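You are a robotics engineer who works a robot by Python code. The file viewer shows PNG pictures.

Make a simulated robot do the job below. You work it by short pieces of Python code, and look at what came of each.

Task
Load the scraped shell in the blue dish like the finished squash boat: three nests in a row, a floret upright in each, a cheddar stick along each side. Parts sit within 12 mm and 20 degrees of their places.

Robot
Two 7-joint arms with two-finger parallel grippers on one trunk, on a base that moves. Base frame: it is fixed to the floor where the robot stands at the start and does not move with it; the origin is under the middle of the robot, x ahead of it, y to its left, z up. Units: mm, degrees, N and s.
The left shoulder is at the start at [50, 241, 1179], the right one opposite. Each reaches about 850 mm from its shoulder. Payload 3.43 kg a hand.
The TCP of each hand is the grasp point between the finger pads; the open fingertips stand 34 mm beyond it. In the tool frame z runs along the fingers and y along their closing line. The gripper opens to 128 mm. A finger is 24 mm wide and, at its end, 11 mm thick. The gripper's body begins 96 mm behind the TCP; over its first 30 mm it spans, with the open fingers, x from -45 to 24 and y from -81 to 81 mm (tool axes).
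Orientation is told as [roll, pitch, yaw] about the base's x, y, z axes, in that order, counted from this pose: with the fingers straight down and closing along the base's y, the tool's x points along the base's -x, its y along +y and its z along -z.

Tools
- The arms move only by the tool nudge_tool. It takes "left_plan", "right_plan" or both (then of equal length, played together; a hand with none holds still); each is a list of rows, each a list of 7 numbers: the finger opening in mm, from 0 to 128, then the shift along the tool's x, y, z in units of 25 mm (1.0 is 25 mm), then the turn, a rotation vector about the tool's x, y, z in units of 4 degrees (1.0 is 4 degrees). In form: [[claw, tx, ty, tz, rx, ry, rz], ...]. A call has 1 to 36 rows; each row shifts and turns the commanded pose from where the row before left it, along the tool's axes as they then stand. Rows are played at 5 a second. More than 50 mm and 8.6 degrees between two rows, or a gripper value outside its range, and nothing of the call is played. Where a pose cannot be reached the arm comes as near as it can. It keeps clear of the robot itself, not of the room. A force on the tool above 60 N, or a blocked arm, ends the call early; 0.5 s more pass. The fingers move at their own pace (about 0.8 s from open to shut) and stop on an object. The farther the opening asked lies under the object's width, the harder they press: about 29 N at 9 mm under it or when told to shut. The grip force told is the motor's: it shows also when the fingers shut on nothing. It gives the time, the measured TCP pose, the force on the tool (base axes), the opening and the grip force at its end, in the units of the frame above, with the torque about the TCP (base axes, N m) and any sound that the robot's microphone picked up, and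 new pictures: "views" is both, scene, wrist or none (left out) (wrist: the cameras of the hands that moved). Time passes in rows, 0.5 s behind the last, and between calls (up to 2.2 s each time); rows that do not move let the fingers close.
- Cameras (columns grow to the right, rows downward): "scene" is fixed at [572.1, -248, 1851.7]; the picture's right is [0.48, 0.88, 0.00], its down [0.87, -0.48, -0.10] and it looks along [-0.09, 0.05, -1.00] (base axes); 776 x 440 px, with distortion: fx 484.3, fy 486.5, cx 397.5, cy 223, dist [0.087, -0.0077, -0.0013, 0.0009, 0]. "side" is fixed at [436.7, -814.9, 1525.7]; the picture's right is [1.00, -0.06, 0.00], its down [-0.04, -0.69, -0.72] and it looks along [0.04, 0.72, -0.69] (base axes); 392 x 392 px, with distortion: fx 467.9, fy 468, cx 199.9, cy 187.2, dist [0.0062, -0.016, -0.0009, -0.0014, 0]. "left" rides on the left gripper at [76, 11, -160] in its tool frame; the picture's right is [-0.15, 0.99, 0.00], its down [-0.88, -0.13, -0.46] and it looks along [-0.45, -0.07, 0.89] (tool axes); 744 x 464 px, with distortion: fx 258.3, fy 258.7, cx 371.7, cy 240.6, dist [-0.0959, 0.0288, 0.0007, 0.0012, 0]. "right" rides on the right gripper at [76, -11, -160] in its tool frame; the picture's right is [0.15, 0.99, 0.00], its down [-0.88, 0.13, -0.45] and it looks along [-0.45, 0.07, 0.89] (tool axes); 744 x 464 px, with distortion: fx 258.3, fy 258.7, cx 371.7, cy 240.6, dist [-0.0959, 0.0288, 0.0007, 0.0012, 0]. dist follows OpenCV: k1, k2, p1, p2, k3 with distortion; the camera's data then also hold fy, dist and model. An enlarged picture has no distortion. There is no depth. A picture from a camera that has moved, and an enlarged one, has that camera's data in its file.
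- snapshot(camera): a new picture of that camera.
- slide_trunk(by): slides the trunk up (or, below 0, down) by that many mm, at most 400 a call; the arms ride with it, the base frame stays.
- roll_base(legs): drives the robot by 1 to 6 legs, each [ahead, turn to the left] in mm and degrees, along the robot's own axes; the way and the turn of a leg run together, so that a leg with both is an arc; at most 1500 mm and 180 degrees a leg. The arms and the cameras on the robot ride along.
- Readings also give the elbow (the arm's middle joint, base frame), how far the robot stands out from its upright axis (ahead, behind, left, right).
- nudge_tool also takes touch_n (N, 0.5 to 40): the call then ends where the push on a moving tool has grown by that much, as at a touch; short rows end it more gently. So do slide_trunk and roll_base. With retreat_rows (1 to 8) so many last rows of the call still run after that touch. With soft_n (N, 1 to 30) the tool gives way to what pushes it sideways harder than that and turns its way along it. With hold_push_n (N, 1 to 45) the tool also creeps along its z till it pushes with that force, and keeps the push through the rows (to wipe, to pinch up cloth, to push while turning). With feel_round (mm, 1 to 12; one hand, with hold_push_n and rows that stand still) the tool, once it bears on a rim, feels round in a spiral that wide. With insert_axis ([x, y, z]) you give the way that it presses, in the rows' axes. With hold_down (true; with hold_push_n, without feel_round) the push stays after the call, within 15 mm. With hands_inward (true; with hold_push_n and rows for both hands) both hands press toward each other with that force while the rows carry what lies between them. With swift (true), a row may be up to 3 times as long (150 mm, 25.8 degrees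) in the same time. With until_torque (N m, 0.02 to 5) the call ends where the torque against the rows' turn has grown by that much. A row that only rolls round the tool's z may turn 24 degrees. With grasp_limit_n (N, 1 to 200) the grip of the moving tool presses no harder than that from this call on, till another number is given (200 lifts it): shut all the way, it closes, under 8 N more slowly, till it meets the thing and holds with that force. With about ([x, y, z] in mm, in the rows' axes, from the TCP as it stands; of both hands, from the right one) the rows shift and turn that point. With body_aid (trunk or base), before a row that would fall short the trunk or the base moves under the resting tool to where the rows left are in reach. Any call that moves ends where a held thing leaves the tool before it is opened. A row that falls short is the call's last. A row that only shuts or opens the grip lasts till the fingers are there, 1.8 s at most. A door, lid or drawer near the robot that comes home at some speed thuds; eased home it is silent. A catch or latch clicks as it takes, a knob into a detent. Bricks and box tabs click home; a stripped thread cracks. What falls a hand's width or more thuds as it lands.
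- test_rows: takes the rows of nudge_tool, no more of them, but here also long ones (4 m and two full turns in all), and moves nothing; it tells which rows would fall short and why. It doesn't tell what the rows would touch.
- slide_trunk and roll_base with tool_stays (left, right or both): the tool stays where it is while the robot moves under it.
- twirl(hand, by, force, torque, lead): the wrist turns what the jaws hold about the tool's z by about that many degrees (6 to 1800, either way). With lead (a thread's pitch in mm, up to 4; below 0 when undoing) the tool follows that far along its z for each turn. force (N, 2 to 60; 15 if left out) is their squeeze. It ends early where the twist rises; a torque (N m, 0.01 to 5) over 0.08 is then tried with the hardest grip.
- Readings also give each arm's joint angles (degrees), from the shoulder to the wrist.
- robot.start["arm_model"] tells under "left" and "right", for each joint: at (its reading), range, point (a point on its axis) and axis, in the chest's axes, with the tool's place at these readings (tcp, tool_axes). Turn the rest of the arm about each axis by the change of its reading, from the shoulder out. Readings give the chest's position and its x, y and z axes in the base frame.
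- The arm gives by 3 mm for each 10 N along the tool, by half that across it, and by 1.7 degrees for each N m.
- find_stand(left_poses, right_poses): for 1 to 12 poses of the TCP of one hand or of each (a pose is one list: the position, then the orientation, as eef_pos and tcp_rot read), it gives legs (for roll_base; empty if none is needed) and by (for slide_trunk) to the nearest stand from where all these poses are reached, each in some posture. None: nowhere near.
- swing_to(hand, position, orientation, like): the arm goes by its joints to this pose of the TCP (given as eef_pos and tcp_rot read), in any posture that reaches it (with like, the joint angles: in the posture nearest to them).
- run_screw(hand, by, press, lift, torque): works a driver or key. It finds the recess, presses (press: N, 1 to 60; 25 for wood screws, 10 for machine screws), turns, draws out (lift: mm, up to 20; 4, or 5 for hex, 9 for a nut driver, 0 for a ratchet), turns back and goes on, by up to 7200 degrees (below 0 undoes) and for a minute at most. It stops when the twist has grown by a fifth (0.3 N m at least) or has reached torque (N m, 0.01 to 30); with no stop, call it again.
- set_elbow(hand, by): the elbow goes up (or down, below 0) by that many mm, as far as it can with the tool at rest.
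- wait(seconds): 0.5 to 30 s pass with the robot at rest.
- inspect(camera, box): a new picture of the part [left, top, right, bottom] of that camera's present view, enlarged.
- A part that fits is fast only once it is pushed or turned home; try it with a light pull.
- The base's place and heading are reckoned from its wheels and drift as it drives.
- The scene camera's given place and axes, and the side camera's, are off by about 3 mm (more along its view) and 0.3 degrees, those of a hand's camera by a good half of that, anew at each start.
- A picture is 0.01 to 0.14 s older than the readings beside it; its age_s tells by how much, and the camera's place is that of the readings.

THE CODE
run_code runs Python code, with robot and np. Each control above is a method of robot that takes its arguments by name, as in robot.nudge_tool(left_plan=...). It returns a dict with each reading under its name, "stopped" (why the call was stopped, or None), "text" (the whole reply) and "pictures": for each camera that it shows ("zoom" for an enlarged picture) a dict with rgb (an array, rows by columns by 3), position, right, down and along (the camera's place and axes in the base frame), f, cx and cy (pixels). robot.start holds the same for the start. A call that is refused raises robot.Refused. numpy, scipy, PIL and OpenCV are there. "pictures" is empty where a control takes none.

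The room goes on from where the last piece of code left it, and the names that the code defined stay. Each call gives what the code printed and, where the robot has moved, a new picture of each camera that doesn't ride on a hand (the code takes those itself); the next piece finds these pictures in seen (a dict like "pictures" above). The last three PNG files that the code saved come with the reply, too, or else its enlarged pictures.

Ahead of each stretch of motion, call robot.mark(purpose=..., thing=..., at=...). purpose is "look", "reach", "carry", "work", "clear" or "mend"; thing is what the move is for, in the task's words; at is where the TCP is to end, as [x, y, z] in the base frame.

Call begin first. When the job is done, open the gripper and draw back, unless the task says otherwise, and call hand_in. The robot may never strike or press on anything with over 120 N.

Request:
begin()

```text
The code runs in /workdir/runs/start0.
clock: 0.0
left_eef_pos: [301.7, -45.8, 1127.9]
left_tcp_rot: [-0.1, 0.0, 0.1]
left_wrist_force: [0.6, -0.5, -0.1]
left_moment: [-0.05, 0.02, 0.01]
left_gripper_width: 128.1
left_grip_force: 0.1
left_joint angles: [122.8, 6.4, -86.5, 99.8, -56.7, 91.0, -85.1]
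left_elbow: [309.2, 256.2, 1350.4]
right_eef_pos: [279.3, -388.1, 1089.7]
right_tcp_rot: [0.1, -0.1, 0.0]
right_wrist_force: [-0.2, 0.2, -1.2]
right_moment: [-0.03, -0.01, -0.01]
right_gripper_width: 128.1
right_grip_force: 0.0
right_joint angles: [48.3, 90.4, -16.0, 126.7, -69.0, 115.2, -138.8]
right_elbow: [63.1, -548.9, 1190.6]
trunk travel left (down, up): [-350.0, 51.0]
robot x, y, heading: [-2.8, 0.1, -0.0]
stands out: [373.0, 280.0, 305.0, 613.0]
chest position: [-0.0, 0.3, 1178.9]
chest axes: [[1.0, 0.0, 0.0], [0.0, 1.0, 0.0], [0.0, 0.0, 1.0]]
at 0 s; pictures: scene, side
```

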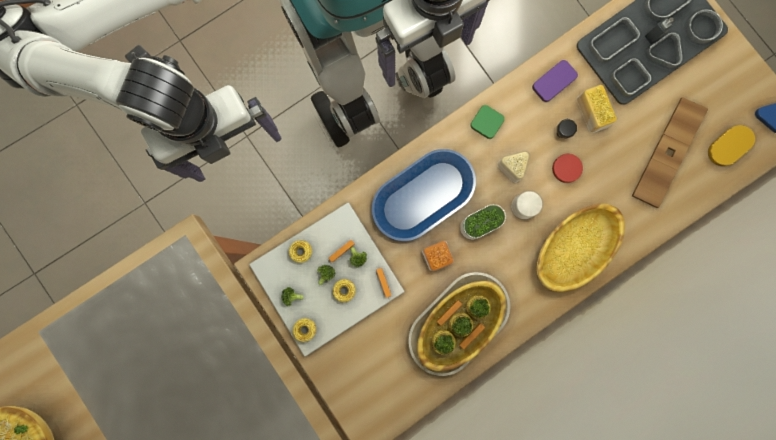

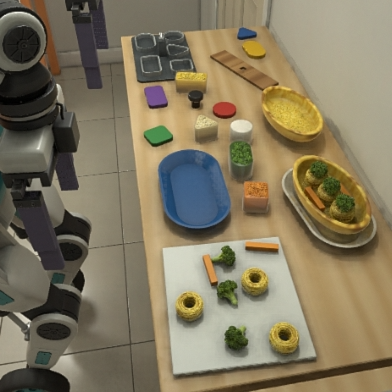

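```python
from PIL import Image
import cv2, json
print(robot.start.keys())
for k,v in robot.start['pictures'].items():
    print(k,{a:(b if a!='rgb' else b.shape) for a,b in v.items()})
def save(p,n): Image.fromarray(np.asarray(p['rgb']).astype(np.uint8)).save(n)
Z={}
def zoom(cam,box,n):
    r=robot.inspect(camera=cam,box=box); p=r['pictures']['zoom']; Z[n]=p; save(p,n+'.png'); print(n,{a:(b if a!='rgb' else b.shape) for a,b in p.items()}); return p
zoom('scene',[240,190,420,370],'s_board')
zoom('scene',[395,255,525,385],'s_model')
zoom('scene',[360,120,640,310],'s_mid')
```

```text
dict_keys(['stopped', 'text', 'clock', 'left_eef_pos', 'left_tcp_rot', 'left_wrist_force', 'left_moment', 'left_gripper_width', 'left_grip_force', 'left_joint angles', 'left_elbow', 'right_eef_pos', 'right_tcp_rot', 'right_wrist_force', 'right_moment', 'right_gripper_width', 'right_grip_force', 'right_joint angles', 'right_elbow', 'trunk travel left (down, up)', 'robot x, y, heading', 'stands out', 'chest position', 'chest axes', 'pictures', 'arm_model'])
scene {'position': array([ 572.1, -248. , 1851.7]), 'right': array([0.4781, 0.8783, 0.    ]), 'down': array([ 0.8741, -0.4758, -0.0976]), 'along': array([-0.0857,  0.0466, -0.9952]), 'f': 484.3, 'cx': 397.5, 'cy': 223.0, 'fy': 486.5, 'dist': array([ 0.087 , -0.0077, -0.0013,  0.0009,  0.    ]), 'model': 'radial', 'age_s': 0.067, 'rgb': (440, 776, 3)}
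right {'position': array([ 203.9, -400. , 1248. ]), 'right': array([-1.463e-01,  9.892e-01, -1.000e-04]), 'down': array([0.8801, 0.1302, 0.4564]), 'along': array([ 0.4515,  0.0666, -0.8898]), 'f': 258.3, 'cx': 371.7, 'cy': 240.6, 'fy': 258.7, 'dist': array([-0.0959,  0.0288,  0.0007,  0.0012,  0.    ]), 'model': 'radial', 'age_s': 0.037, 'rgb': (464, 744, 3)}
left {'position': array([ 225.4,  -34. , 1287.1]), 'right': array([ 0.1449,  0.9895, -0.0014]), 'down': array([ 0.8808, -0.1283,  0.4558]), 'along': array([ 0.4508, -0.0673, -0.8901]), 'f': 258.3, 'cx': 371.7, 'cy': 240.6, 'fy': 258.7, 'dist': array([-0.0959,  0.0288,  0.0007,  0.0012,  0.    ]), 'model': 'radial', 'age_s': 0.043, 'rgb': (464, 744, 3)}
side {'position': array([ 436.7, -814.9, 1525.7]), 'right': array([ 0.9981, -0.061 ,  0.    ]), 'down': array([-0.0424, -0.6934, -0.7193]), 'along': array([ 0.0439,  0.718 , -0.6947]), 'f': 467.9, 'cx': 199.9, 'cy': 187.2, 'fy': 468.0, 'dist': array([ 0.0062, -0.016 , -0.0009, -0.0014,  0.    ]), 'model': 'radial', 'age_s': 0.046, 'rgb': (392, 392, 3)}
s_board {'position': array([ 572.1, -248. , 1851.7]), 'right': array([0.4781, 0.8783, 0.    ]), 'down': array([ 0.8741, -0.4758, -0.0976]), 'along': array([-0.0857,  0.0466, -0.9952]), 'f': 1203.0, 'cx': 553.8, 'cy': 81.4, 'age_s': 0.067, 'rgb': (443, 776, 3)}
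s_model {'position': array([ 572.1, -248. , 1851.7]), 'right': array([0.4781, 0.8783, 0.    ]), 'down': array([ 0.8741, -0.4758, -0.0976]), 'along': array([-0.0857,  0.0466, -0.9952]), 'f': 1671.3, 'cx': 173.8, 'cy': -109.5, 'age_s': 0.067, 'rgb': (443, 776, 3)}
s_mid {'position': array([ 572.1, -248. , 1851.7]), 'right': array([0.4781, 0.8783, 0.    ]), 'down': array([ 0.8741, -0.4758, -0.0976]), 'along': array([-0.0857,  0.0466, -0.9952]), 'f': 1137.5, 'cx': 153.3, 'cy': 239.4, 'age_s': 0.067, 'rgb': (443, 776, 3)}
at 0 s; pictures: s_board.png, s_model.png, s_mid.png
```

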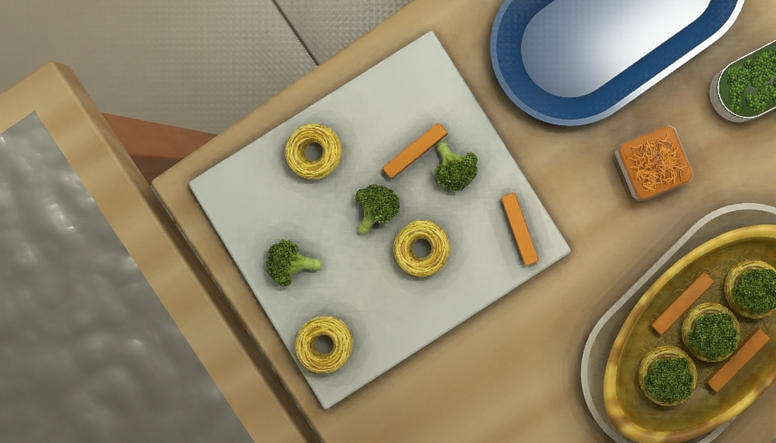

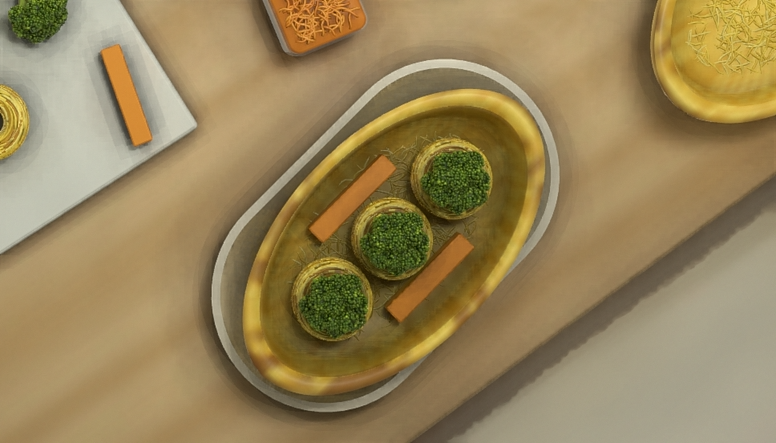

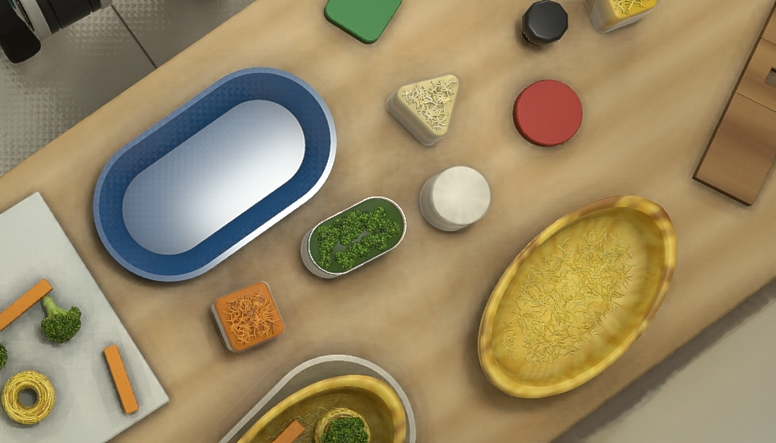

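```python
zoom('side',[160,230,320,385],'d_board')
zoom('side',[275,145,385,255],'d_model')
zoom('side',[250,75,335,150],'d_shell')
```

```text
d_board {'position': array([ 436.7, -814.9, 1525.7]), 'right': array([ 0.9981, -0.061 ,  0.    ]), 'down': array([-0.0424, -0.6934, -0.7193]), 'along': array([ 0.0439,  0.718 , -0.6947]), 'f': 1144.2, 'cx': 97.5, 'cy': -98.5, 'age_s': 0.046, 'rgb': (392, 392, 3)}
d_model {'position': array([ 436.7, -814.9, 1525.7]), 'right': array([ 0.9981, -0.061 ,  0.    ]), 'down': array([-0.0424, -0.6934, -0.7193]), 'along': array([ 0.0439,  0.718 , -0.6947]), 'f': 1665.0, 'cx': -267.5, 'cy': 150.2, 'age_s': 0.046, 'rgb': (392, 392, 3)}
d_shell {'position': array([ 436.7, -814.9, 1525.7]), 'right': array([ 0.9981, -0.061 ,  0.    ]), 'down': array([-0.0424, -0.6934, -0.7193]), 'along': array([ 0.0439,  0.718 , -0.6947]), 'f': 2156.5, 'cx': -231.2, 'cy': 539.9, 'age_s': 0.046, 'rgb': (392, 392, 3)}
at 0 s; pictures: d_board.png, d_model.png, d_shell.png
```

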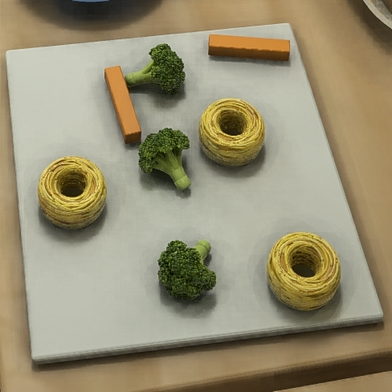

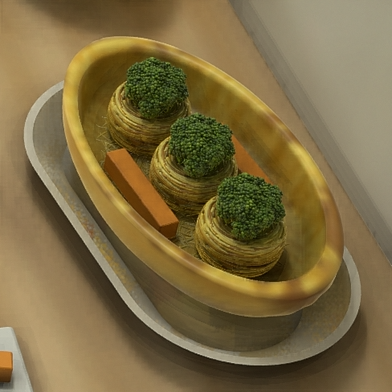

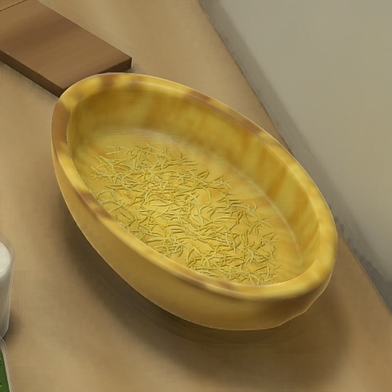

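```python
zoom('side',[145,135,275,240],'d_dish')
zoom('scene',[520,195,640,300],'s_shell')
zoom('scene',[360,140,490,250],'s_dish')
print(robot.start['arm_model'])
```

```text
d_dish {'position': array([ 436.7, -814.9, 1525.7]), 'right': array([ 0.9981, -0.061 ,  0.    ]), 'down': array([-0.0424, -0.6934, -0.7193]), 'along': array([ 0.0439,  0.718 , -0.6947]), 'f': 1410.6, 'cx': 165.3, 'cy': 194.9, 'age_s': 0.046, 'rgb': (392, 392, 3)}
s_shell {'position': array([ 572.1, -248. , 1851.7]), 'right': array([0.4781, 0.8783, 0.    ]), 'down': array([ 0.8741, -0.4758, -0.0976]), 'along': array([-0.0857,  0.0466, -0.9952]), 'f': 2064.2, 'cx': -376.9, 'cy': 117.8, 'age_s': 0.067, 'rgb': (443, 776, 3)}
s_dish {'position': array([ 572.1, -248. , 1851.7]), 'right': array([0.4781, 0.8783, 0.    ]), 'down': array([ 0.8741, -0.4758, -0.0976]), 'along': array([-0.0857,  0.0466, -0.9952]), 'f': 1962.0, 'cx': 277.3, 'cy': 333.5, 'age_s': 0.067, 'rgb': (443, 776, 3)}
{'left': {'at': [122.83, 6.37, -86.51, 99.8, -56.68, 90.96, -85.14], 'range': [[-66.0, 170.0], [-23.0, 147.0], [-147.0, 147.0], [2.0, 144.0], [-164.0, 164.0], [-115.0, 115.0], [-172.0, 172.0]], 'point': [[50.0, 176.7, 0.0], [50.0, 241.1, 0.0], [127.7, 251.5, 50.1], [310.1, 255.7, 169.2], [318.8, 158.9, 182.0], [301.9, -44.4, 185.6], [301.9, -44.5, 130.6]], 'axis': [[0.0, -1.0, 0.0], [-0.5421, 0.0, 0.8403], [-0.8351, -0.111, -0.5387], [0.5468, -0.0606, -0.8351], [0.0829, 0.9964, -0.018], [0.9966, -0.0829, 0.0007], [-0.0005, 0.0013, 1.0]], 'slides': [False, False, False, False, False, False, False], 'tcp': [302.0, -44.7, -50.4], 'tool_axes': [[-1.0, -0.0018, -0.0005], [-0.0018, 1.0, -0.0013], [0.0005, -0.0013, -1.0]]}, 'right': {'at': [48.33, 90.39, -15.96, 126.72, -69.03, 115.16, -138.76], 'range': [[-66.0, 170.0], [-23.0, 147.0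], [-147.0, 147.0], [2.0, 144.0], [-164.0, 164.0], [-115.0, 115.0], [-172.0, 172.0]], 'point': [[50.0, -176.8, 0.0], [50.0, -241.2, 0.0], [49.5, -334.1, 0.4], [65.3, -551.2, 12.1], [140.6, -510.0, 59.5], [279.4, -388.3, 146.5], [279.4, -388.3, 91.5]], 'axis': [[0.0, -1.0, 0.0], [-0.6649, 0.0, -0.7469], [-0.005, -1.0, 0.0045], [-0.5353, 0.0065, 0.8446], [0.6801, 0.5963, 0.4265], [-0.6593, 0.7519, 0.0], [0.001, 0.0009, -1.0]], 'slides': [False, False, False, False, False, False, False], 'tcp': [279.6, -388.1, -89.5], 'tool_axes': [[-1.0, -0.0002, -0.001], [-0.0002, 1.0, 0.0009], [0.001, 0.0009, -1.0]]}}
at 0 s; pictures: d_dish.png, s_shell.png, s_dish.png
```

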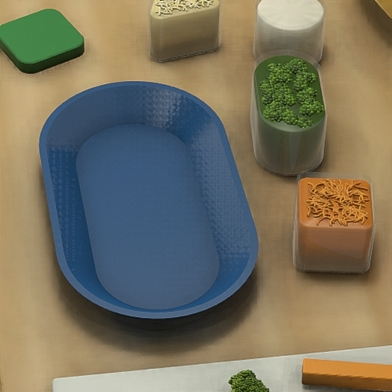

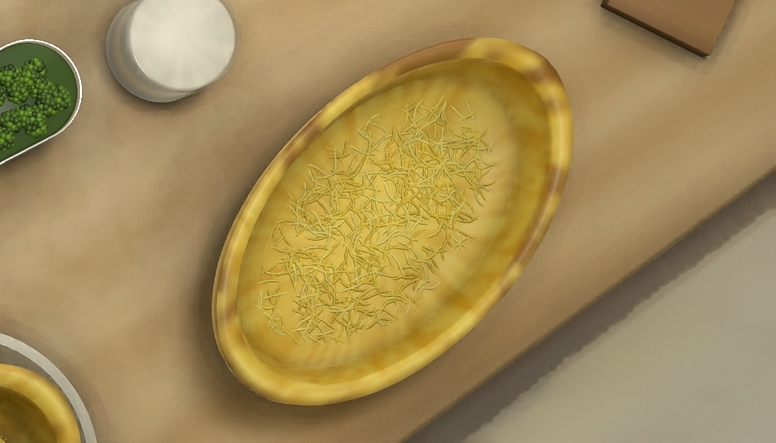

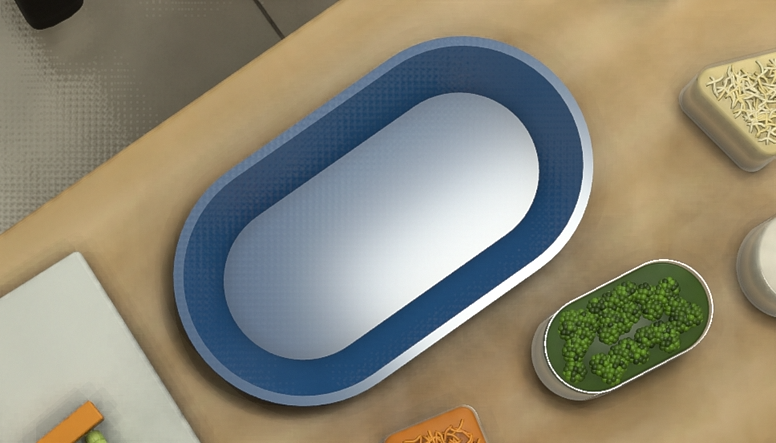

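```python
from scipy.spatial.transform import Rotation as Rot
from scipy.optimize import least_squares
def ray(p,u,v):
    f=p['f']; fy=p.get('fy',f)
    if p.get('dist') is not None:
        K=np.array([[f,0,p['cx']],[0,fy,p['cy']],[0,0,1.]])
        x,y=cv2.undistortPointsIter(np.array([[[u,v]]],float),K,np.array(p['dist'],float),None,None,(3,100,1e-10))[0,0]
    else: x,y=(u-p['cx'])/f,(v-p['cy'])/fy
    d=np.array(p['along'])+x*np.array(p['right'])+y*np.array(p['down'])
    return np.array(p['position'],float),d/np.linalg.norm(d)
def onz(p,u,v,z):
    o,d=ray(p,u,v); return o+d*(z-o[2])/d[2]
def proj(p,X):
    X=np.atleast_2d(np.array(X,float))-np.array(p['position'])
    z=X@np.array(p['along']); x=X@np.array(p['right'])/z; y=X@np.array(p['down'])/z
    if p.get('dist') is not None:
        k1,k2,p1,p2,k3=p['dist']; r2=x*x+y*y; s=1+k1*r2+k2*r2*r2+k3*r2**3
        x,y=x*s+2*p1*x*y+p2*(r2+2*x*x), y*s+p1*(r2+2*y*y)+2*p2*x*y
    return np.stack([p['f']*x+p['cx'],p.get('fy',p['f'])*y+p['cy']],1)
def tri(*obs):
    A=np.zeros((3,3));b=np.zeros(3);rs=[]
    for p,u,v in obs:
        o,d=ray(p,u,v);M=np.eye(3)-np.outer(d,d);A+=M;b+=M@o;rs.append((o,M))
    X=np.linalg.solve(A,b); return X,[round(float(np.linalg.norm(M@(X-o))),1) for o,M in rs]
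np.set_printoptions(precision=1,suppress=True)
sb,db=Z['s_board'],Z['d_board']
for n,a,b in [('c1',(431,31),(6,51)),('c2',(570,250),(290,23)),('c3',(326,408),(384,317)),('c4',(189,184),(32,358)),
 ('nest1',(313,151),(72,180)),('nest2',(421,248),(232,120)),('nest3',(323,345),(304,259)),
 ('stA1',(441,127),(112,68)),('stA2',(386,171),(132,134)),('stB1',(507,194),(209,39)),('stB2',(532,264),(290,44))]:
    print(n,tri((sb,*a),(db,*b)))
for c in ['left','right']: save(robot.start['pictures'][c],c+'0.png')
```

```text
c1 (array([ 400. , -271.6,  848.3]), [1.1, 1.1])
c2 (array([ 617.1, -256.7,  847.5]), [2.0, 2.0])
c3 (array([ 633.5, -493.6,  845.3]), [1.4, 1.4])
c4 (array([ 416. , -508.2,  848.7]), [0.1, 0.1])
nest1 (array([ 444.7, -401.4,  872.7]), [0.6, 0.6])
nest2 (array([ 556., -361.,  873.]), [0.8, 0.8])
nest3 (array([ 586.1, -466.1,  871.9]), [0.5, 0.5])
stA1 (array([ 477.1, -301.7,  860.6]), [1.6, 1.6])
stA2 (array([ 487.1, -358.5,  859.1]), [1.5, 1.5])
stB1 (array([ 551.2, -279.9,  861.4]), [1.3, 1.3])
stB2 (array([ 610.5, -288.9,  862.1]), [0.9, 0.9])
at 0 s; pictures: left0.png, right0.png
```

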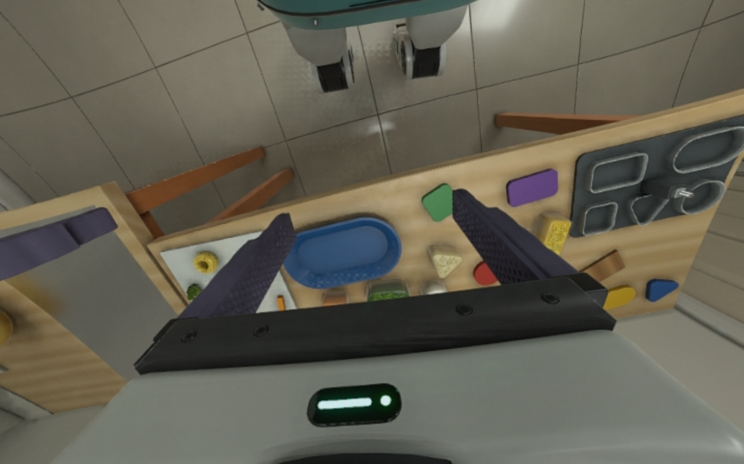

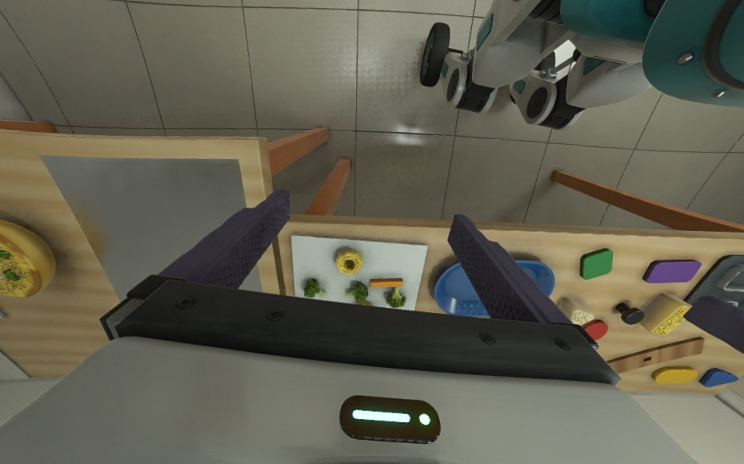

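```python
zoom('scene',[290,230,400,304],'s_f12')
zoom('scene',[255,270,365,344],'s_f3')
zoom('side',[195,235,260,310],'d_f12')
```

```text
s_f12 {'position': array([ 572.1, -248. , 1851.7]), 'right': array([0.5, 0.9, 0. ]), 'down': array([ 0.9, -0.5, -0.1]), 'along': array([-0.1,  0. , -1. ]), 'f': 2914.4, 'cx': 702.7, 'cy': -42.2, 'age_s': 0.067, 'rgb': (443, 776, 3)}
s_f3 {'position': array([ 572.1, -248. , 1851.7]), 'right': array([0.5, 0.9, 0. ]), 'down': array([ 0.9, -0.5, -0.1]), 'along': array([-0.1,  0. , -1. ]), 'f': 2920.7, 'cx': 912.2, 'cy': -280.6, 'age_s': 0.067, 'rgb': (443, 776, 3)}
d_f12 {'position': array([ 436.7, -814.9, 1525.7]), 'right': array([ 1. , -0.1,  0. ]), 'down': array([-0. , -0.7, -0.7]), 'along': array([ 0. ,  0.7, -0.7]), 'f': 2443.0, 'cx': 51.6, 'cy': -249.5, 'age_s': 0.046, 'rgb': (392, 392, 3)}
at 0 s; pictures: s_f12.png, s_f3.png, d_f12.png
```

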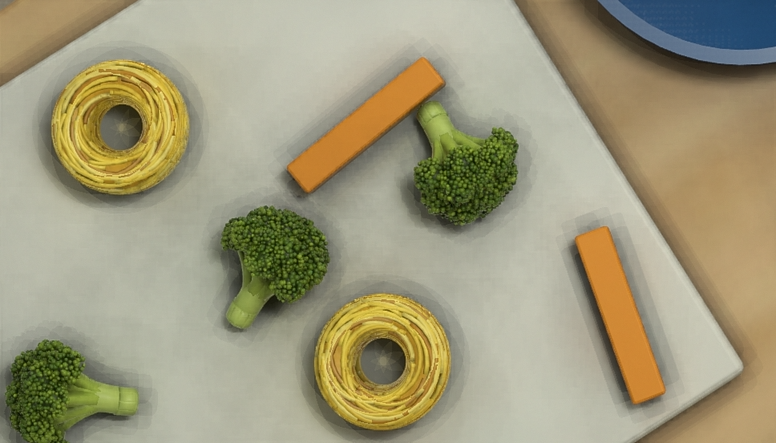

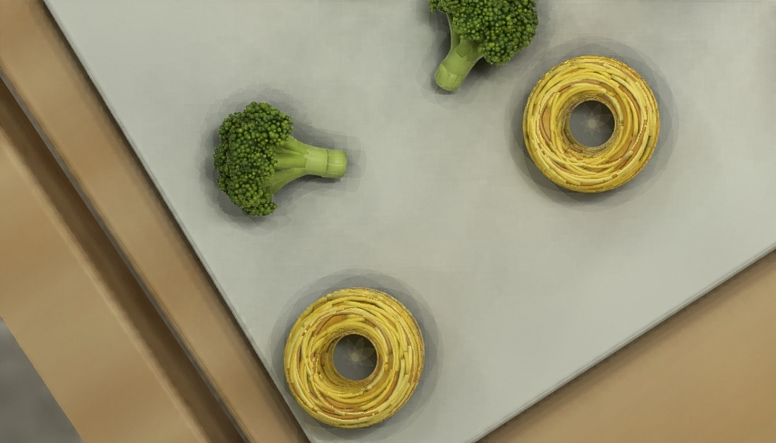

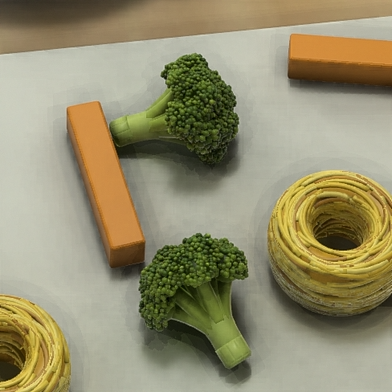

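```python
zoom('side',[215,305,305,370],'d_f3')
zoom('side',[297,157,362,227],'d_model2')
zoom('scene',[410,290,510,364],'s_model2')
```

```text
d_f3 {'position': array([ 436.7, -814.9, 1525.7]), 'right': array([ 1. , -0.1,  0. ]), 'down': array([-0. , -0.7, -0.7]), 'along': array([ 0. ,  0.7, -0.7]), 'f': 2033.2, 'cx': -65.9, 'cy': -457.6, 'age_s': 0.046, 'rgb': (392, 392, 3)}
d_model2 {'position': array([ 436.7, -814.9, 1525.7]), 'right': array([ 1. , -0.1,  0. ]), 'down': array([-0. , -0.7, -0.7]), 'along': array([ 0. ,  0.7, -0.7]), 'f': 2616.9, 'cx': -529.5, 'cy': 168.8, 'age_s': 0.046, 'rgb': (392, 392, 3)}
s_model2 {'position': array([ 572.1, -248. , 1851.7]), 'right': array([0.5, 0.9, 0. ]), 'down': array([ 0.9, -0.5, -0.1]), 'along': array([-0.1,  0. , -1. ]), 'f': 2927.1, 'cx': 12.6, 'cy': -400.8, 'age_s': 0.067, 'rgb': (443, 776, 3)}
at 0 s; pictures: d_f3.png, d_model2.png, s_model2.png
```

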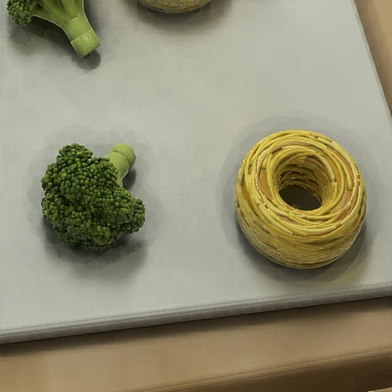

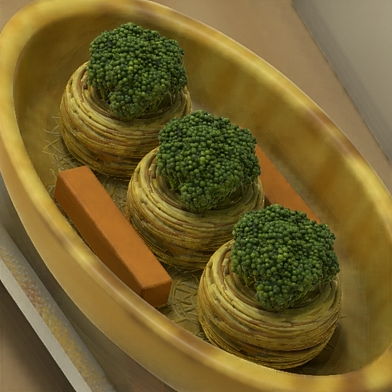

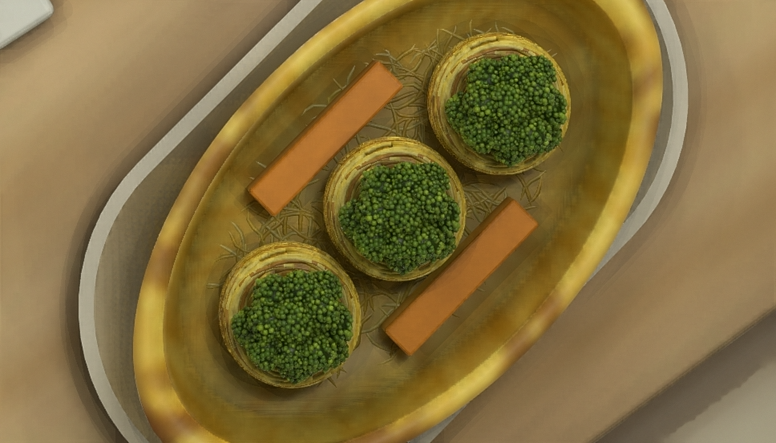

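```python
a,b,c,d=Z['s_f12'],Z['d_f12'],Z['s_f3'],Z['d_f3']
for n,o in [('F1 tip',[(a,430,108),(b,114,133)]),('F1 crown',[(a,467,177),(b,201,107)]),
 ('F2 tip',[(a,237,321),(b,236,359)]),('F2 crown',[(a,276,254),(b,194,279)]),
 ('F3 tip',[(c,344,164),(d,125,154)]),('F3 crown',[(c,253,158),(d,92,197)]),
 ('A1',[(a,423,58),(b,67,107)]),('A2',[(a,445,84),(b,100,101)]),('A3',[(a,288,168),(b,110,249)]),('A4',[(a,308,193),(b,144,242)]),
 ('B1',[(a,576,238),(b,289,59)]),('B2',[(a,608,227),(b,291,34)]),
 ]:
    print(n,tri(*o))
a,b=Z['s_model2'],Z['d_model2']
for n,o in [('mS1a',[(a,378,61),(b,59,172)]),('mS1b',[(a,403,85),(b,87,165)]),('mS1c',[(a,249,189),(b,143,290)]),('mS1d',[(a,274,216),(b,171,279)]),
 ('mF1',[(a,507,110),(b,137,66)]),('mF2',[(a,399,217),(b,208,156)]),('mF3',[(a,293,326),(b,284,252)]),
 ('mN1',[(a,499,103),(b,126,118)]),('mN2',[(a,395,209),(b,195,209)]),('mN3',[(a,290,315),(b,270,306)])]:
    print(n,tri(*o))
```

```text
F1 tip (array([ 487.9, -308.2,  853.1]), [1.1, 1.1])
F1 crown (array([ 516.4, -307.7,  864.8]), [2.0, 2.0])
F2 tip (array([ 519.8, -399.6,  854.6]), [0.4, 0.4])
F2 crown (array([ 507.7, -376.2,  865.2]), [1.2, 1.2])
F3 tip (array([ 527.9, -442.7,  853. ]), [1.0, 1.0])
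F3 crown (array([ 512.3, -465.9,  866.5]), [1.1, 1.1])
A1 (array([ 472.3, -301.8,  860.5]), [1.0, 1.0])
A2 (array([ 483.7, -299.5,  859.8]), [1.1, 1.1])
A3 (array([ 482.9, -359.6,  859.7]), [0.6, 0.6])
A4 (array([ 493.9, -357.7,  859.9]), [0.8, 0.8])
B1 (array([ 550.8, -285.1,  859.5]), [0.9, 0.9])
B2 (array([ 552.8, -273.8,  859.3]), [1.0, 1.0])
mS1a (array([ 680.3, -171.2,  889.5]), [1.8, 1.8])
mS1b (array([ 691.1, -167.8,  889. ]), [1.8, 1.8])
mS1c (array([ 696.2, -227.9,  888.5]), [1.7, 1.7])
mS1d (array([ 706.9, -224.9,  889.8]), [1.1, 1.1])
mF1 (array([ 710.3, -144.7,  913.9]), [1.6, 1.6])
mF2 (array([ 723.2, -191.1,  913.7]), [1.6, 1.6])
mF3 (array([ 736.5, -236.8,  913.2]), [1.4, 1.4])
mN1 (array([ 711.2, -143.1,  887.4]), [1.8, 1.8])
mN2 (array([ 724.6, -189.3,  886.6]), [1.5, 1.5])
mN3 (array([ 737.8, -235.7,  886.2]), [1.5, 1.5])
at 0 s; pictures: none, as the robot has not moved
```

```python
def ell(q,n=720):
    x,y,z,A,B,th=q[:6]; t=np.linspace(0,2*np.pi,n); c,s=np.cos(np.radians(th)),np.sin(np.radians(th))
    u,v=A*np.cos(t),B*np.sin(t); return np.stack([x+c*u-s*v,y+s*u+c*v,np.full(n,z)],1)
def stad(q,n=1440):
    x,y,z,A,B,th=q[:6]; c,s=np.cos(np.radians(th)),np.sin(np.radians(th))
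    m=n//4; t=np.linspace(-np.pi/2,np.pi/2,m); L=A-B; l=np.linspace(L,-L,m)
    u=np.r_[L+B*np.cos(t),l,-L-B*np.cos(t),-l]; v=np.r_[B*np.sin(t),np.full(m,B),-B*np.sin(t),np.full(m,-B)]
    return np.stack([x+c*u-s*v,y+s*u+c*v,np.full(len(u),z)],1)
def pdist(P,pts):
    out=[]
    A=P[:-1];D=P[1:]-P[:-1];L=(D**2).sum(1)+1e-9
    for p in np.array(pts,float):
        t=np.clip(((p-A)*D).sum(1)/L,0,1); e=A+t[:,None]*D-p; i=np.argmin((e**2).sum(1))
        out.append(np.linalg.norm(e[i])*np.sign(D[i,0]*e[i,1]-D[i,1]*e[i,0]))
    return np.array(out)
def fit(shape,q0,obs):
    r=least_squares(lambda q:np.concatenate([pdist(proj(p,shape(q)),pts) for p,pts in obs]),q0,diff_step=1e-5)
    return r.x,np.sqrt((r.fun**2).mean())
def over(p,curves,n,sc=2):
    im=cv2.resize(np.ascontiguousarray(p['rgb']).astype(np.uint8),None,fx=sc,fy=sc,interpolation=cv2.INTER_CUBIC)
    for cv in curves:
        P=((proj(p,cv)+.5)*sc-.5)
        if len(P)==1: cv2.circle(im,tuple(int(round(v)) for v in P[0]),3,(255,0,0),-1)
        else: cv2.polylines(im,[np.round(P).astype(np.int32)],False,(255,0,0),1)
    Image.fromarray(im).save(n)
qs,e=fit(ell,[730,70,890,105,58,105],[(Z['s_shell'],[(490,38),(540,57),(568,105),(572,150),(555,222),(520,280),(450,350),(380,392),(320,404),(260,389),(222,345),(214,300),(232,220),(290,140),(350,88),(420,50)]),
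 (Z['d_shell'],[(110,72),(160,78),(220,101),(280,142),(320,192),(336,240),(70,88),(53,115)])])
print('shell',qs,e)
qm,e=fit(ell,[725,-190,905,105,58,105],[(Z['s_model'],[(470,89),(520,105),(543,150),(540,205),(505,275),(450,338),(380,384),(325,395),(270,378),(246,335),(245,290),(270,222),(320,160),(400,105)]),
 (Z['d_model'],[(120,36),(170,45),(230,78),(290,132),(328,190),(343,245),(80,52),(64,85)])])
print('model',qm,e)
qd,e=fit(stad,[470,-140,880,110,60,95],[(Z['s_dish'],[(470,36),(540,59),(582,110),(593,165),(580,220),(545,262),(460,323),(380,382),(305,406),(230,382),(187,333),(174,275),(190,215),(222,177),(300,122),(390,60)]),
 (Z['d_dish'],[(130,81),(185,92),(220,125),(240,180),(258,245),(240,295),(160,318),(90,302),(55,255),(45,190),(39,145),(60,101)])])
print('dish rim',qd,e)
qf,e=fit(stad,[470,-140,845,90,40,95],[(Z['s_dish'],[(460,93),(510,110),(539,170),(520,222),(430,287),(345,347),(303,359),(250,338),(224,280),(250,220),(340,158),(420,103)]),
 (Z['d_dish'],[(130,124),(175,135),(197,170),(212,230),(218,265),(200,298),(160,309),(115,297),(94,265),(84,210),(76,165),(92,135)])])
print('dish floor',qf,e)
over(Z['s_shell'],[ell(qs)],'o1.png',1);over(Z['d_shell'],[ell(qs)],'o2.png');over(Z['d_dish'],[stad(qd),stad(qf)],'o3.png')
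```

```text
shell [703.   87.2 897.  102.5  60.9 106.2] 2.5390491009101623
model [ 722.9 -189.5  901.   103.3   60.4  105.8] 1.979167248031488
dish rim [ 462.5 -126.3  865.6  116.5   65.5   97.2] 2.025553801842911
dish floor [ 462.8 -126.8  847.5   90.8   41.1   96.4] 2.190216875347531
at 0 s; pictures: o1.png, o2.png, o3.png
```

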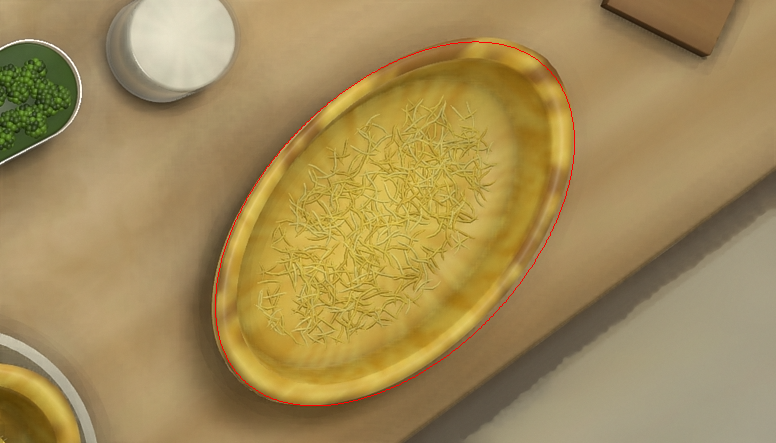

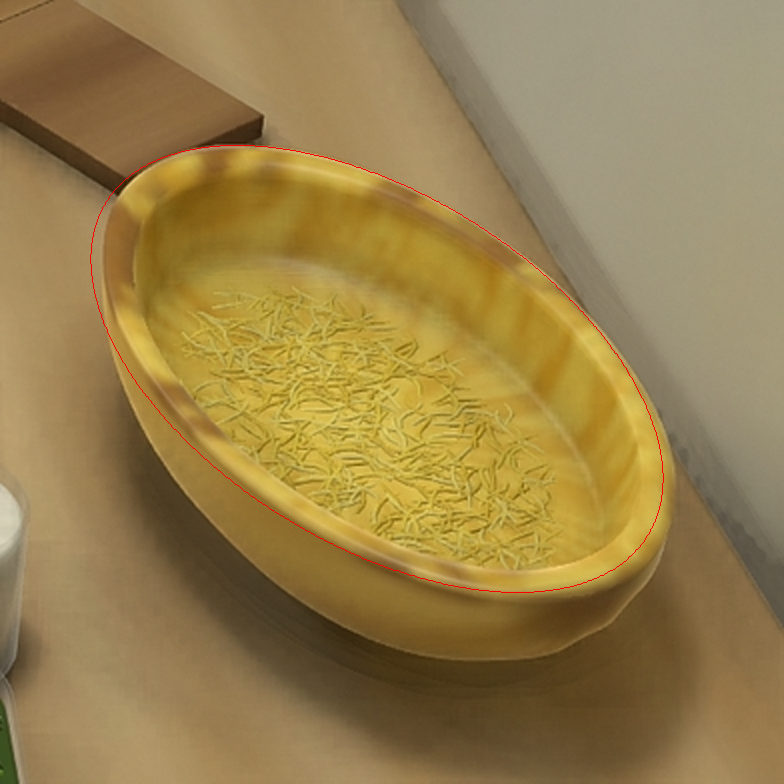

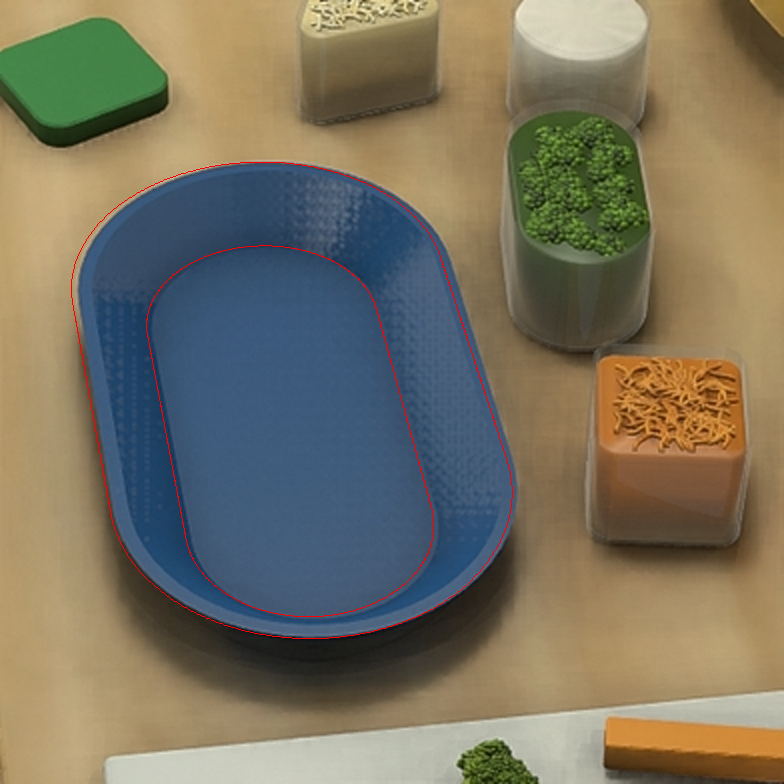

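```python
zoom('side',[0,150,130,290],'d_fing')
zoom('scene',[130,80,300,190],'s_fing')
zoom('side',[55,0,155,100],'d_fingL')
```

```text
d_fing {'position': array([ 436.7, -814.9, 1525.7]), 'right': array([ 1. , -0.1,  0. ]), 'down': array([-0. , -0.7, -0.7]), 'along': array([ 0. ,  0.7, -0.7]), 'f': 1311.6, 'cx': 573.4, 'cy': 103.9, 'age_s': 0.046, 'rgb': (392, 392, 3)}
s_fing {'position': array([ 572.1, -248. , 1851.7]), 'right': array([0.5, 0.9, 0. ]), 'down': array([ 0.9, -0.5, -0.1]), 'along': array([-0.1,  0. , -1. ]), 'f': 1969.2, 'cx': 1115.3, 'cy': 572.0, 'age_s': 0.067, 'rgb': (443, 776, 3)}
d_fingL {'position': array([ 436.7, -814.9, 1525.7]), 'right': array([ 1. , -0.1,  0. ]), 'down': array([-0. , -0.7, -0.7]), 'along': array([ 0. ,  0.7, -0.7]), 'f': 1836.9, 'cx': 567.5, 'cy': 733.3, 'age_s': 0.046, 'rgb': (392, 392, 3)}
at 0 s; pictures: d_fing.png, s_fing.png, d_fingL.png
```

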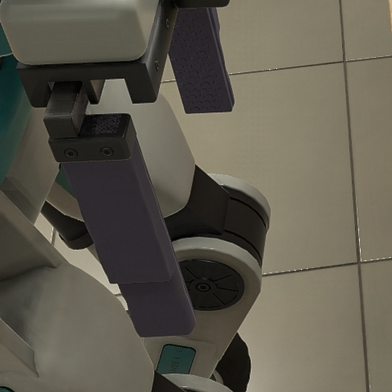

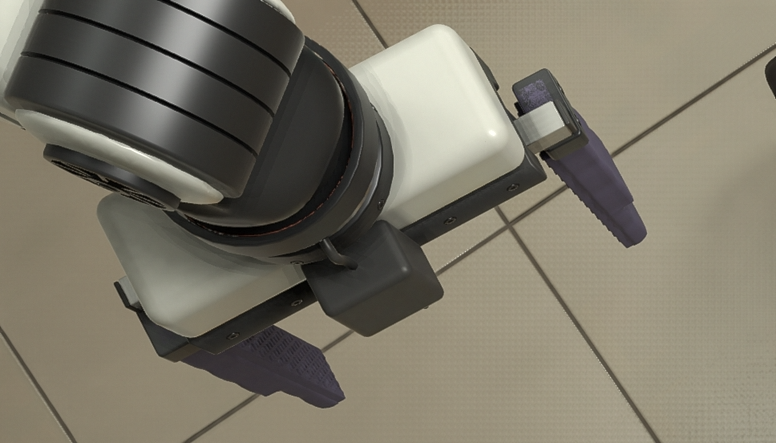

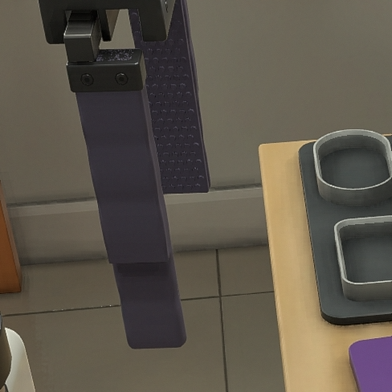

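```python
# scene-only fits at fixed height
def fitz(shape,q0,obs,z):
    r=least_squares(lambda q:np.concatenate([pdist(proj(p,shape(np.r_[q[:2],z,q[2:]])),pts) for p,pts in obs]),q0,diff_step=1e-5)
    return np.r_[r.x[:2],z,r.x[2:]],np.sqrt((r.fun**2).mean())
outer=[(490,38),(540,57),(568,105),(572,150),(555,222),(520,280),(450,350),(380,392),(320,404),(260,389),(222,345),(214,300),(232,220),(290,140),(350,88),(420,50)]
print(fitz(ell,[703,87,103,60,106],[(Z['s_shell'],outer)],897))
zoom('scene',[528,198,634,298],'s_shell2')
im=Z['s_shell2']['rgb'].astype(float); g=im.mean(2); g=(g-cv2.GaussianBlur(g,(0,0),12))*5+128
Image.fromarray(np.clip(cv2.resize(g[:,130:650],None,fx=2,fy=2,interpolation=cv2.INTER_CUBIC),0,255).astype(np.uint8)).save('e1.png')
over(Z['d_shell'],[],'e2.png',2.5)
```

```text
(array([702.3,  87.7, 897. , 102.8,  60.6, 106.3]), np.float64(1.5770570314693244))
s_shell2 {'position': array([ 572.1, -248. , 1851.7]), 'right': array([0.5, 0.9, 0. ]), 'down': array([ 0.9, -0.5, -0.1]), 'along': array([-0.1,  0. , -1. ]), 'f': 2170.6, 'cx': -421.2, 'cy': 110.4, 'age_s': 0.067, 'rgb': (443, 776, 3)}
at 0 s; pictures: s_shell2.png, e1.png, e2.png
```

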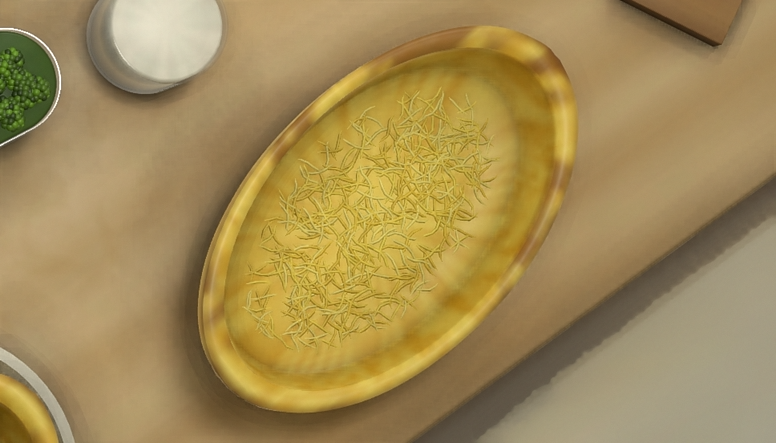

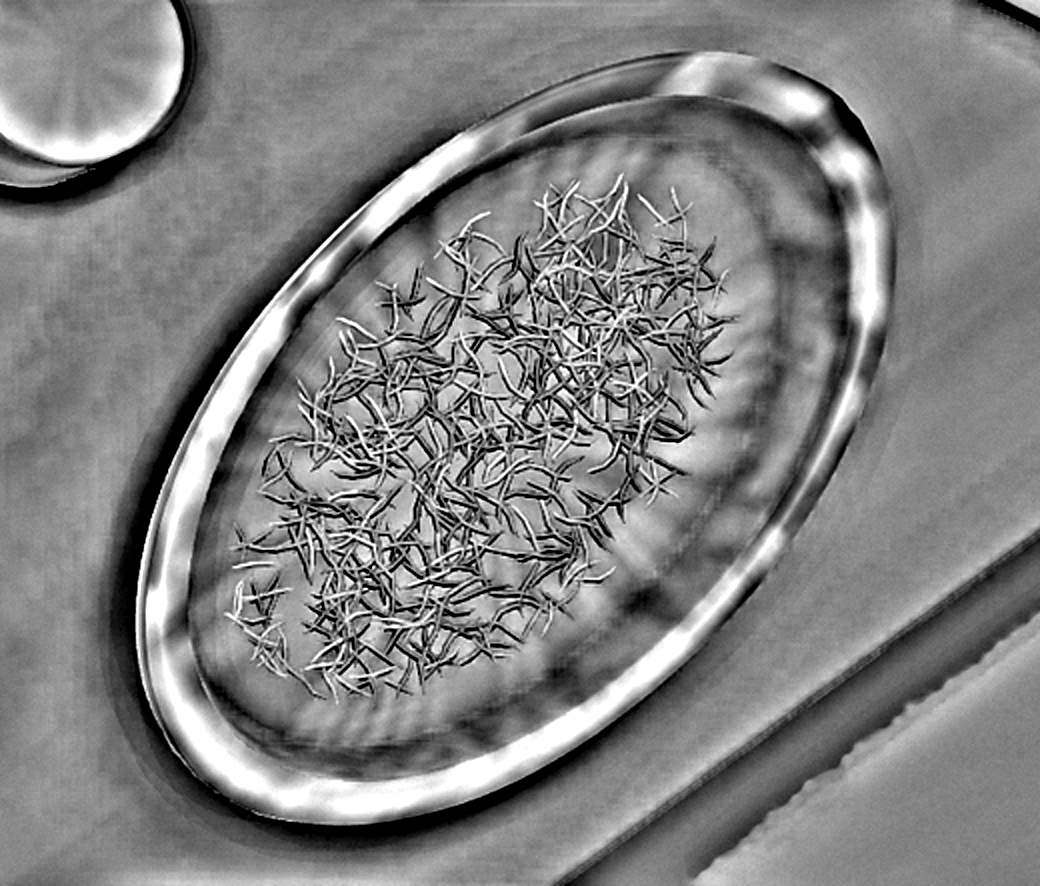

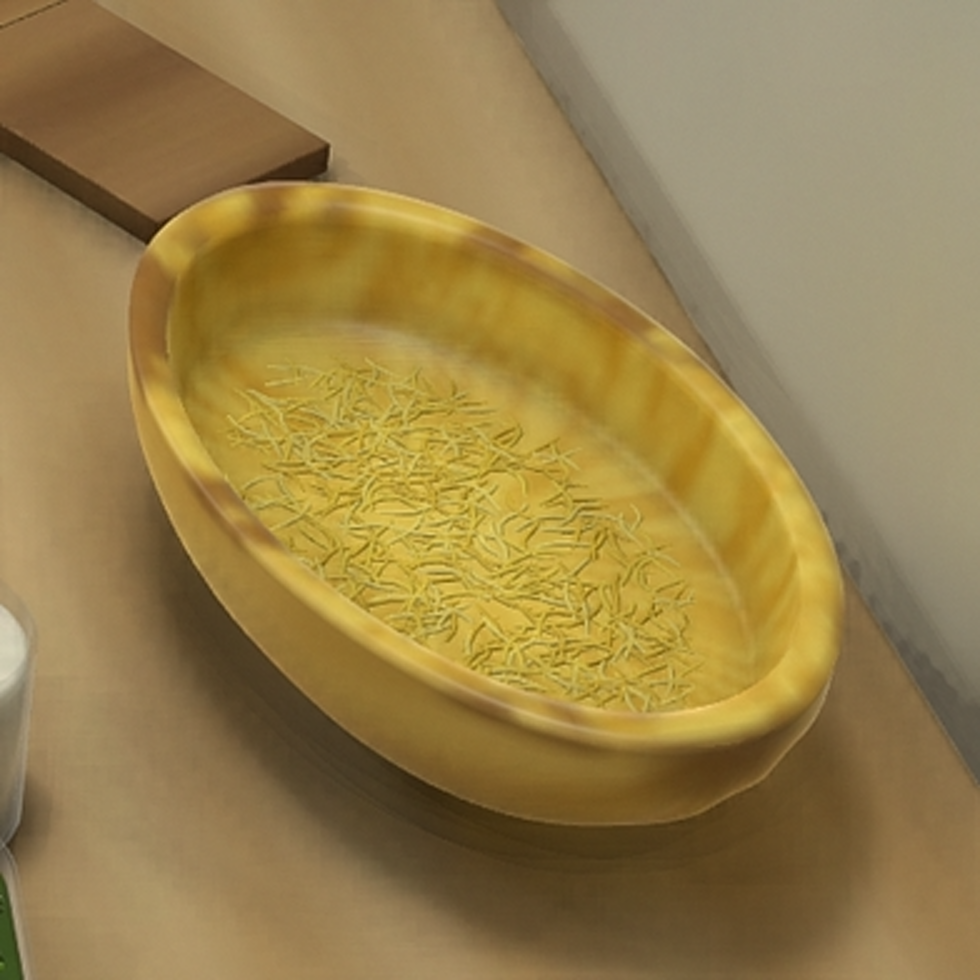

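```python
s2=Z['s_shell2']; ds=Z['d_shell']
f1=lambda L:[(130+(u+.5)/2-.5,(v+.5)/2-.5) for u,v in L]
f2=lambda L:[((u+.5)/2.5-.5,(v+.5)/2.5-.5) for u,v in L]
print('inner',fit(ell,[703,87,897,94,52,106],[(s2,f1([(690,95),(780,122),(835,195),(848,300),(825,420),(760,535),(650,660),(520,745),(380,781),(270,762),(205,690),(188,610),(205,480),(270,350),(400,217),(540,128)])),
 (ds,f2([(168,330),(185,400),(250,510),(400,632),(520,690),(640,713),(730,700),(790,640),(795,540),(740,440),(620,340),(480,260),(330,215),(230,230)]))]))
print('floor',fit(ell,[703,87,870,85,45,106],[(s2,f1([(700,160),(755,210),(772,300),(755,410),(700,510),(620,600),(530,680),(420,735),(330,742),(260,715)])),
 (ds,f2([(250,325),(330,318),(420,338),(520,385),(610,445),(690,525),(745,620)]))]))
def Rtool(rpy):
    return Rot.from_euler('xyz',rpy,degrees=True).as_matrix()@np.diag([-1.,1,-1])
def rpy_of(R): return Rot.from_matrix(R@np.diag([-1.,1,-1])).as_euler('xyz',degrees=True)
def Rz(a): return Rot.from_euler('z',a,degrees=True).as_matrix()
def Rax(ax,a): return Rot.from_rotvec(np.array(ax,float)/np.linalg.norm(ax)*np.radians(a)).as_matrix()
def dirv(a): return np.array([np.cos(np.radians(a)),np.sin(np.radians(a)),0])
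def lean(yaw,toward,tilt):
    # fingers point down, leaning by tilt toward the compass direction 'toward'
    return Rax(np.cross([0,0,-1],dirv(toward)),tilt)@Rtool([0,0,yaw])
last=robot.start
CMD={h:(np.array(last[h+'_eef_pos'],float),Rtool(last[h+'_tcp_rot'])) for h in ['left','right']}
def rows_from(p,R,poses):
    rows=[]
    for g,q,S in poses:
        rows.append([float(g)]+list(map(float,R.T@(q-p)/25))+list(map(float,np.degrees(Rot.from_matrix(R.T@S).as_rotvec())/4))); p,R=q,S
    return rows
def test(h,poses):
    r=robot.test_rows(**{h+'_plan':rows_from(*CMD[h],poses)}); print(r['text'])
for yaw in [-73.7,106.3]:
  for tl in [8,14]:
    R1=lean(yaw,16.3,tl); R2=lean(yaw-9.3,7,tl)
    g=np.array([702.3,87.7,0])-56*dirv(16.3)+[0,0,908]; d=np.array([462.5,-126.5,0])-56*dirv(7)+[0,0,914]
    print(yaw,tl); test('left',[(40,g-70*R1[:,2],R1),(40,g,R1),(0,g+[0,0,90],R1),(0,d+[0,0,80],R2),(0,d,R2)])
```

```text
inner (array([703.5,  86.8, 896.4,  92.1,  52.9, 107.4]), np.float64(3.1245051834009328))
floor (array([704. ,  88.6, 876.9,  81.1,  44.6, 109.4]), np.float64(2.079550088858284))
-73.7 8
left hand would fall short: row 1, 2, 3, 4, 5 (row 1: joint 7 at its end (1 is at the shoulder); short by 110.0 mm and 21.0 degrees; another posture of the arm reaches the last pose; with body_aid the robot looks for a place from which the rows are in reach)
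-73.7 14
left hand would fall short: row 1, 2, 3, 4 (row 1: joint 7 at its end (1 is at the shoulder); short by 96.0 mm and 19.0 degrees; another posture of the arm reaches the last pose; with body_aid the robot looks for a place from which the rows are in reach)
106.3 8
every row is in reach
106.3 14
every row is in reach
at 0 s; pictures: scene, side
```

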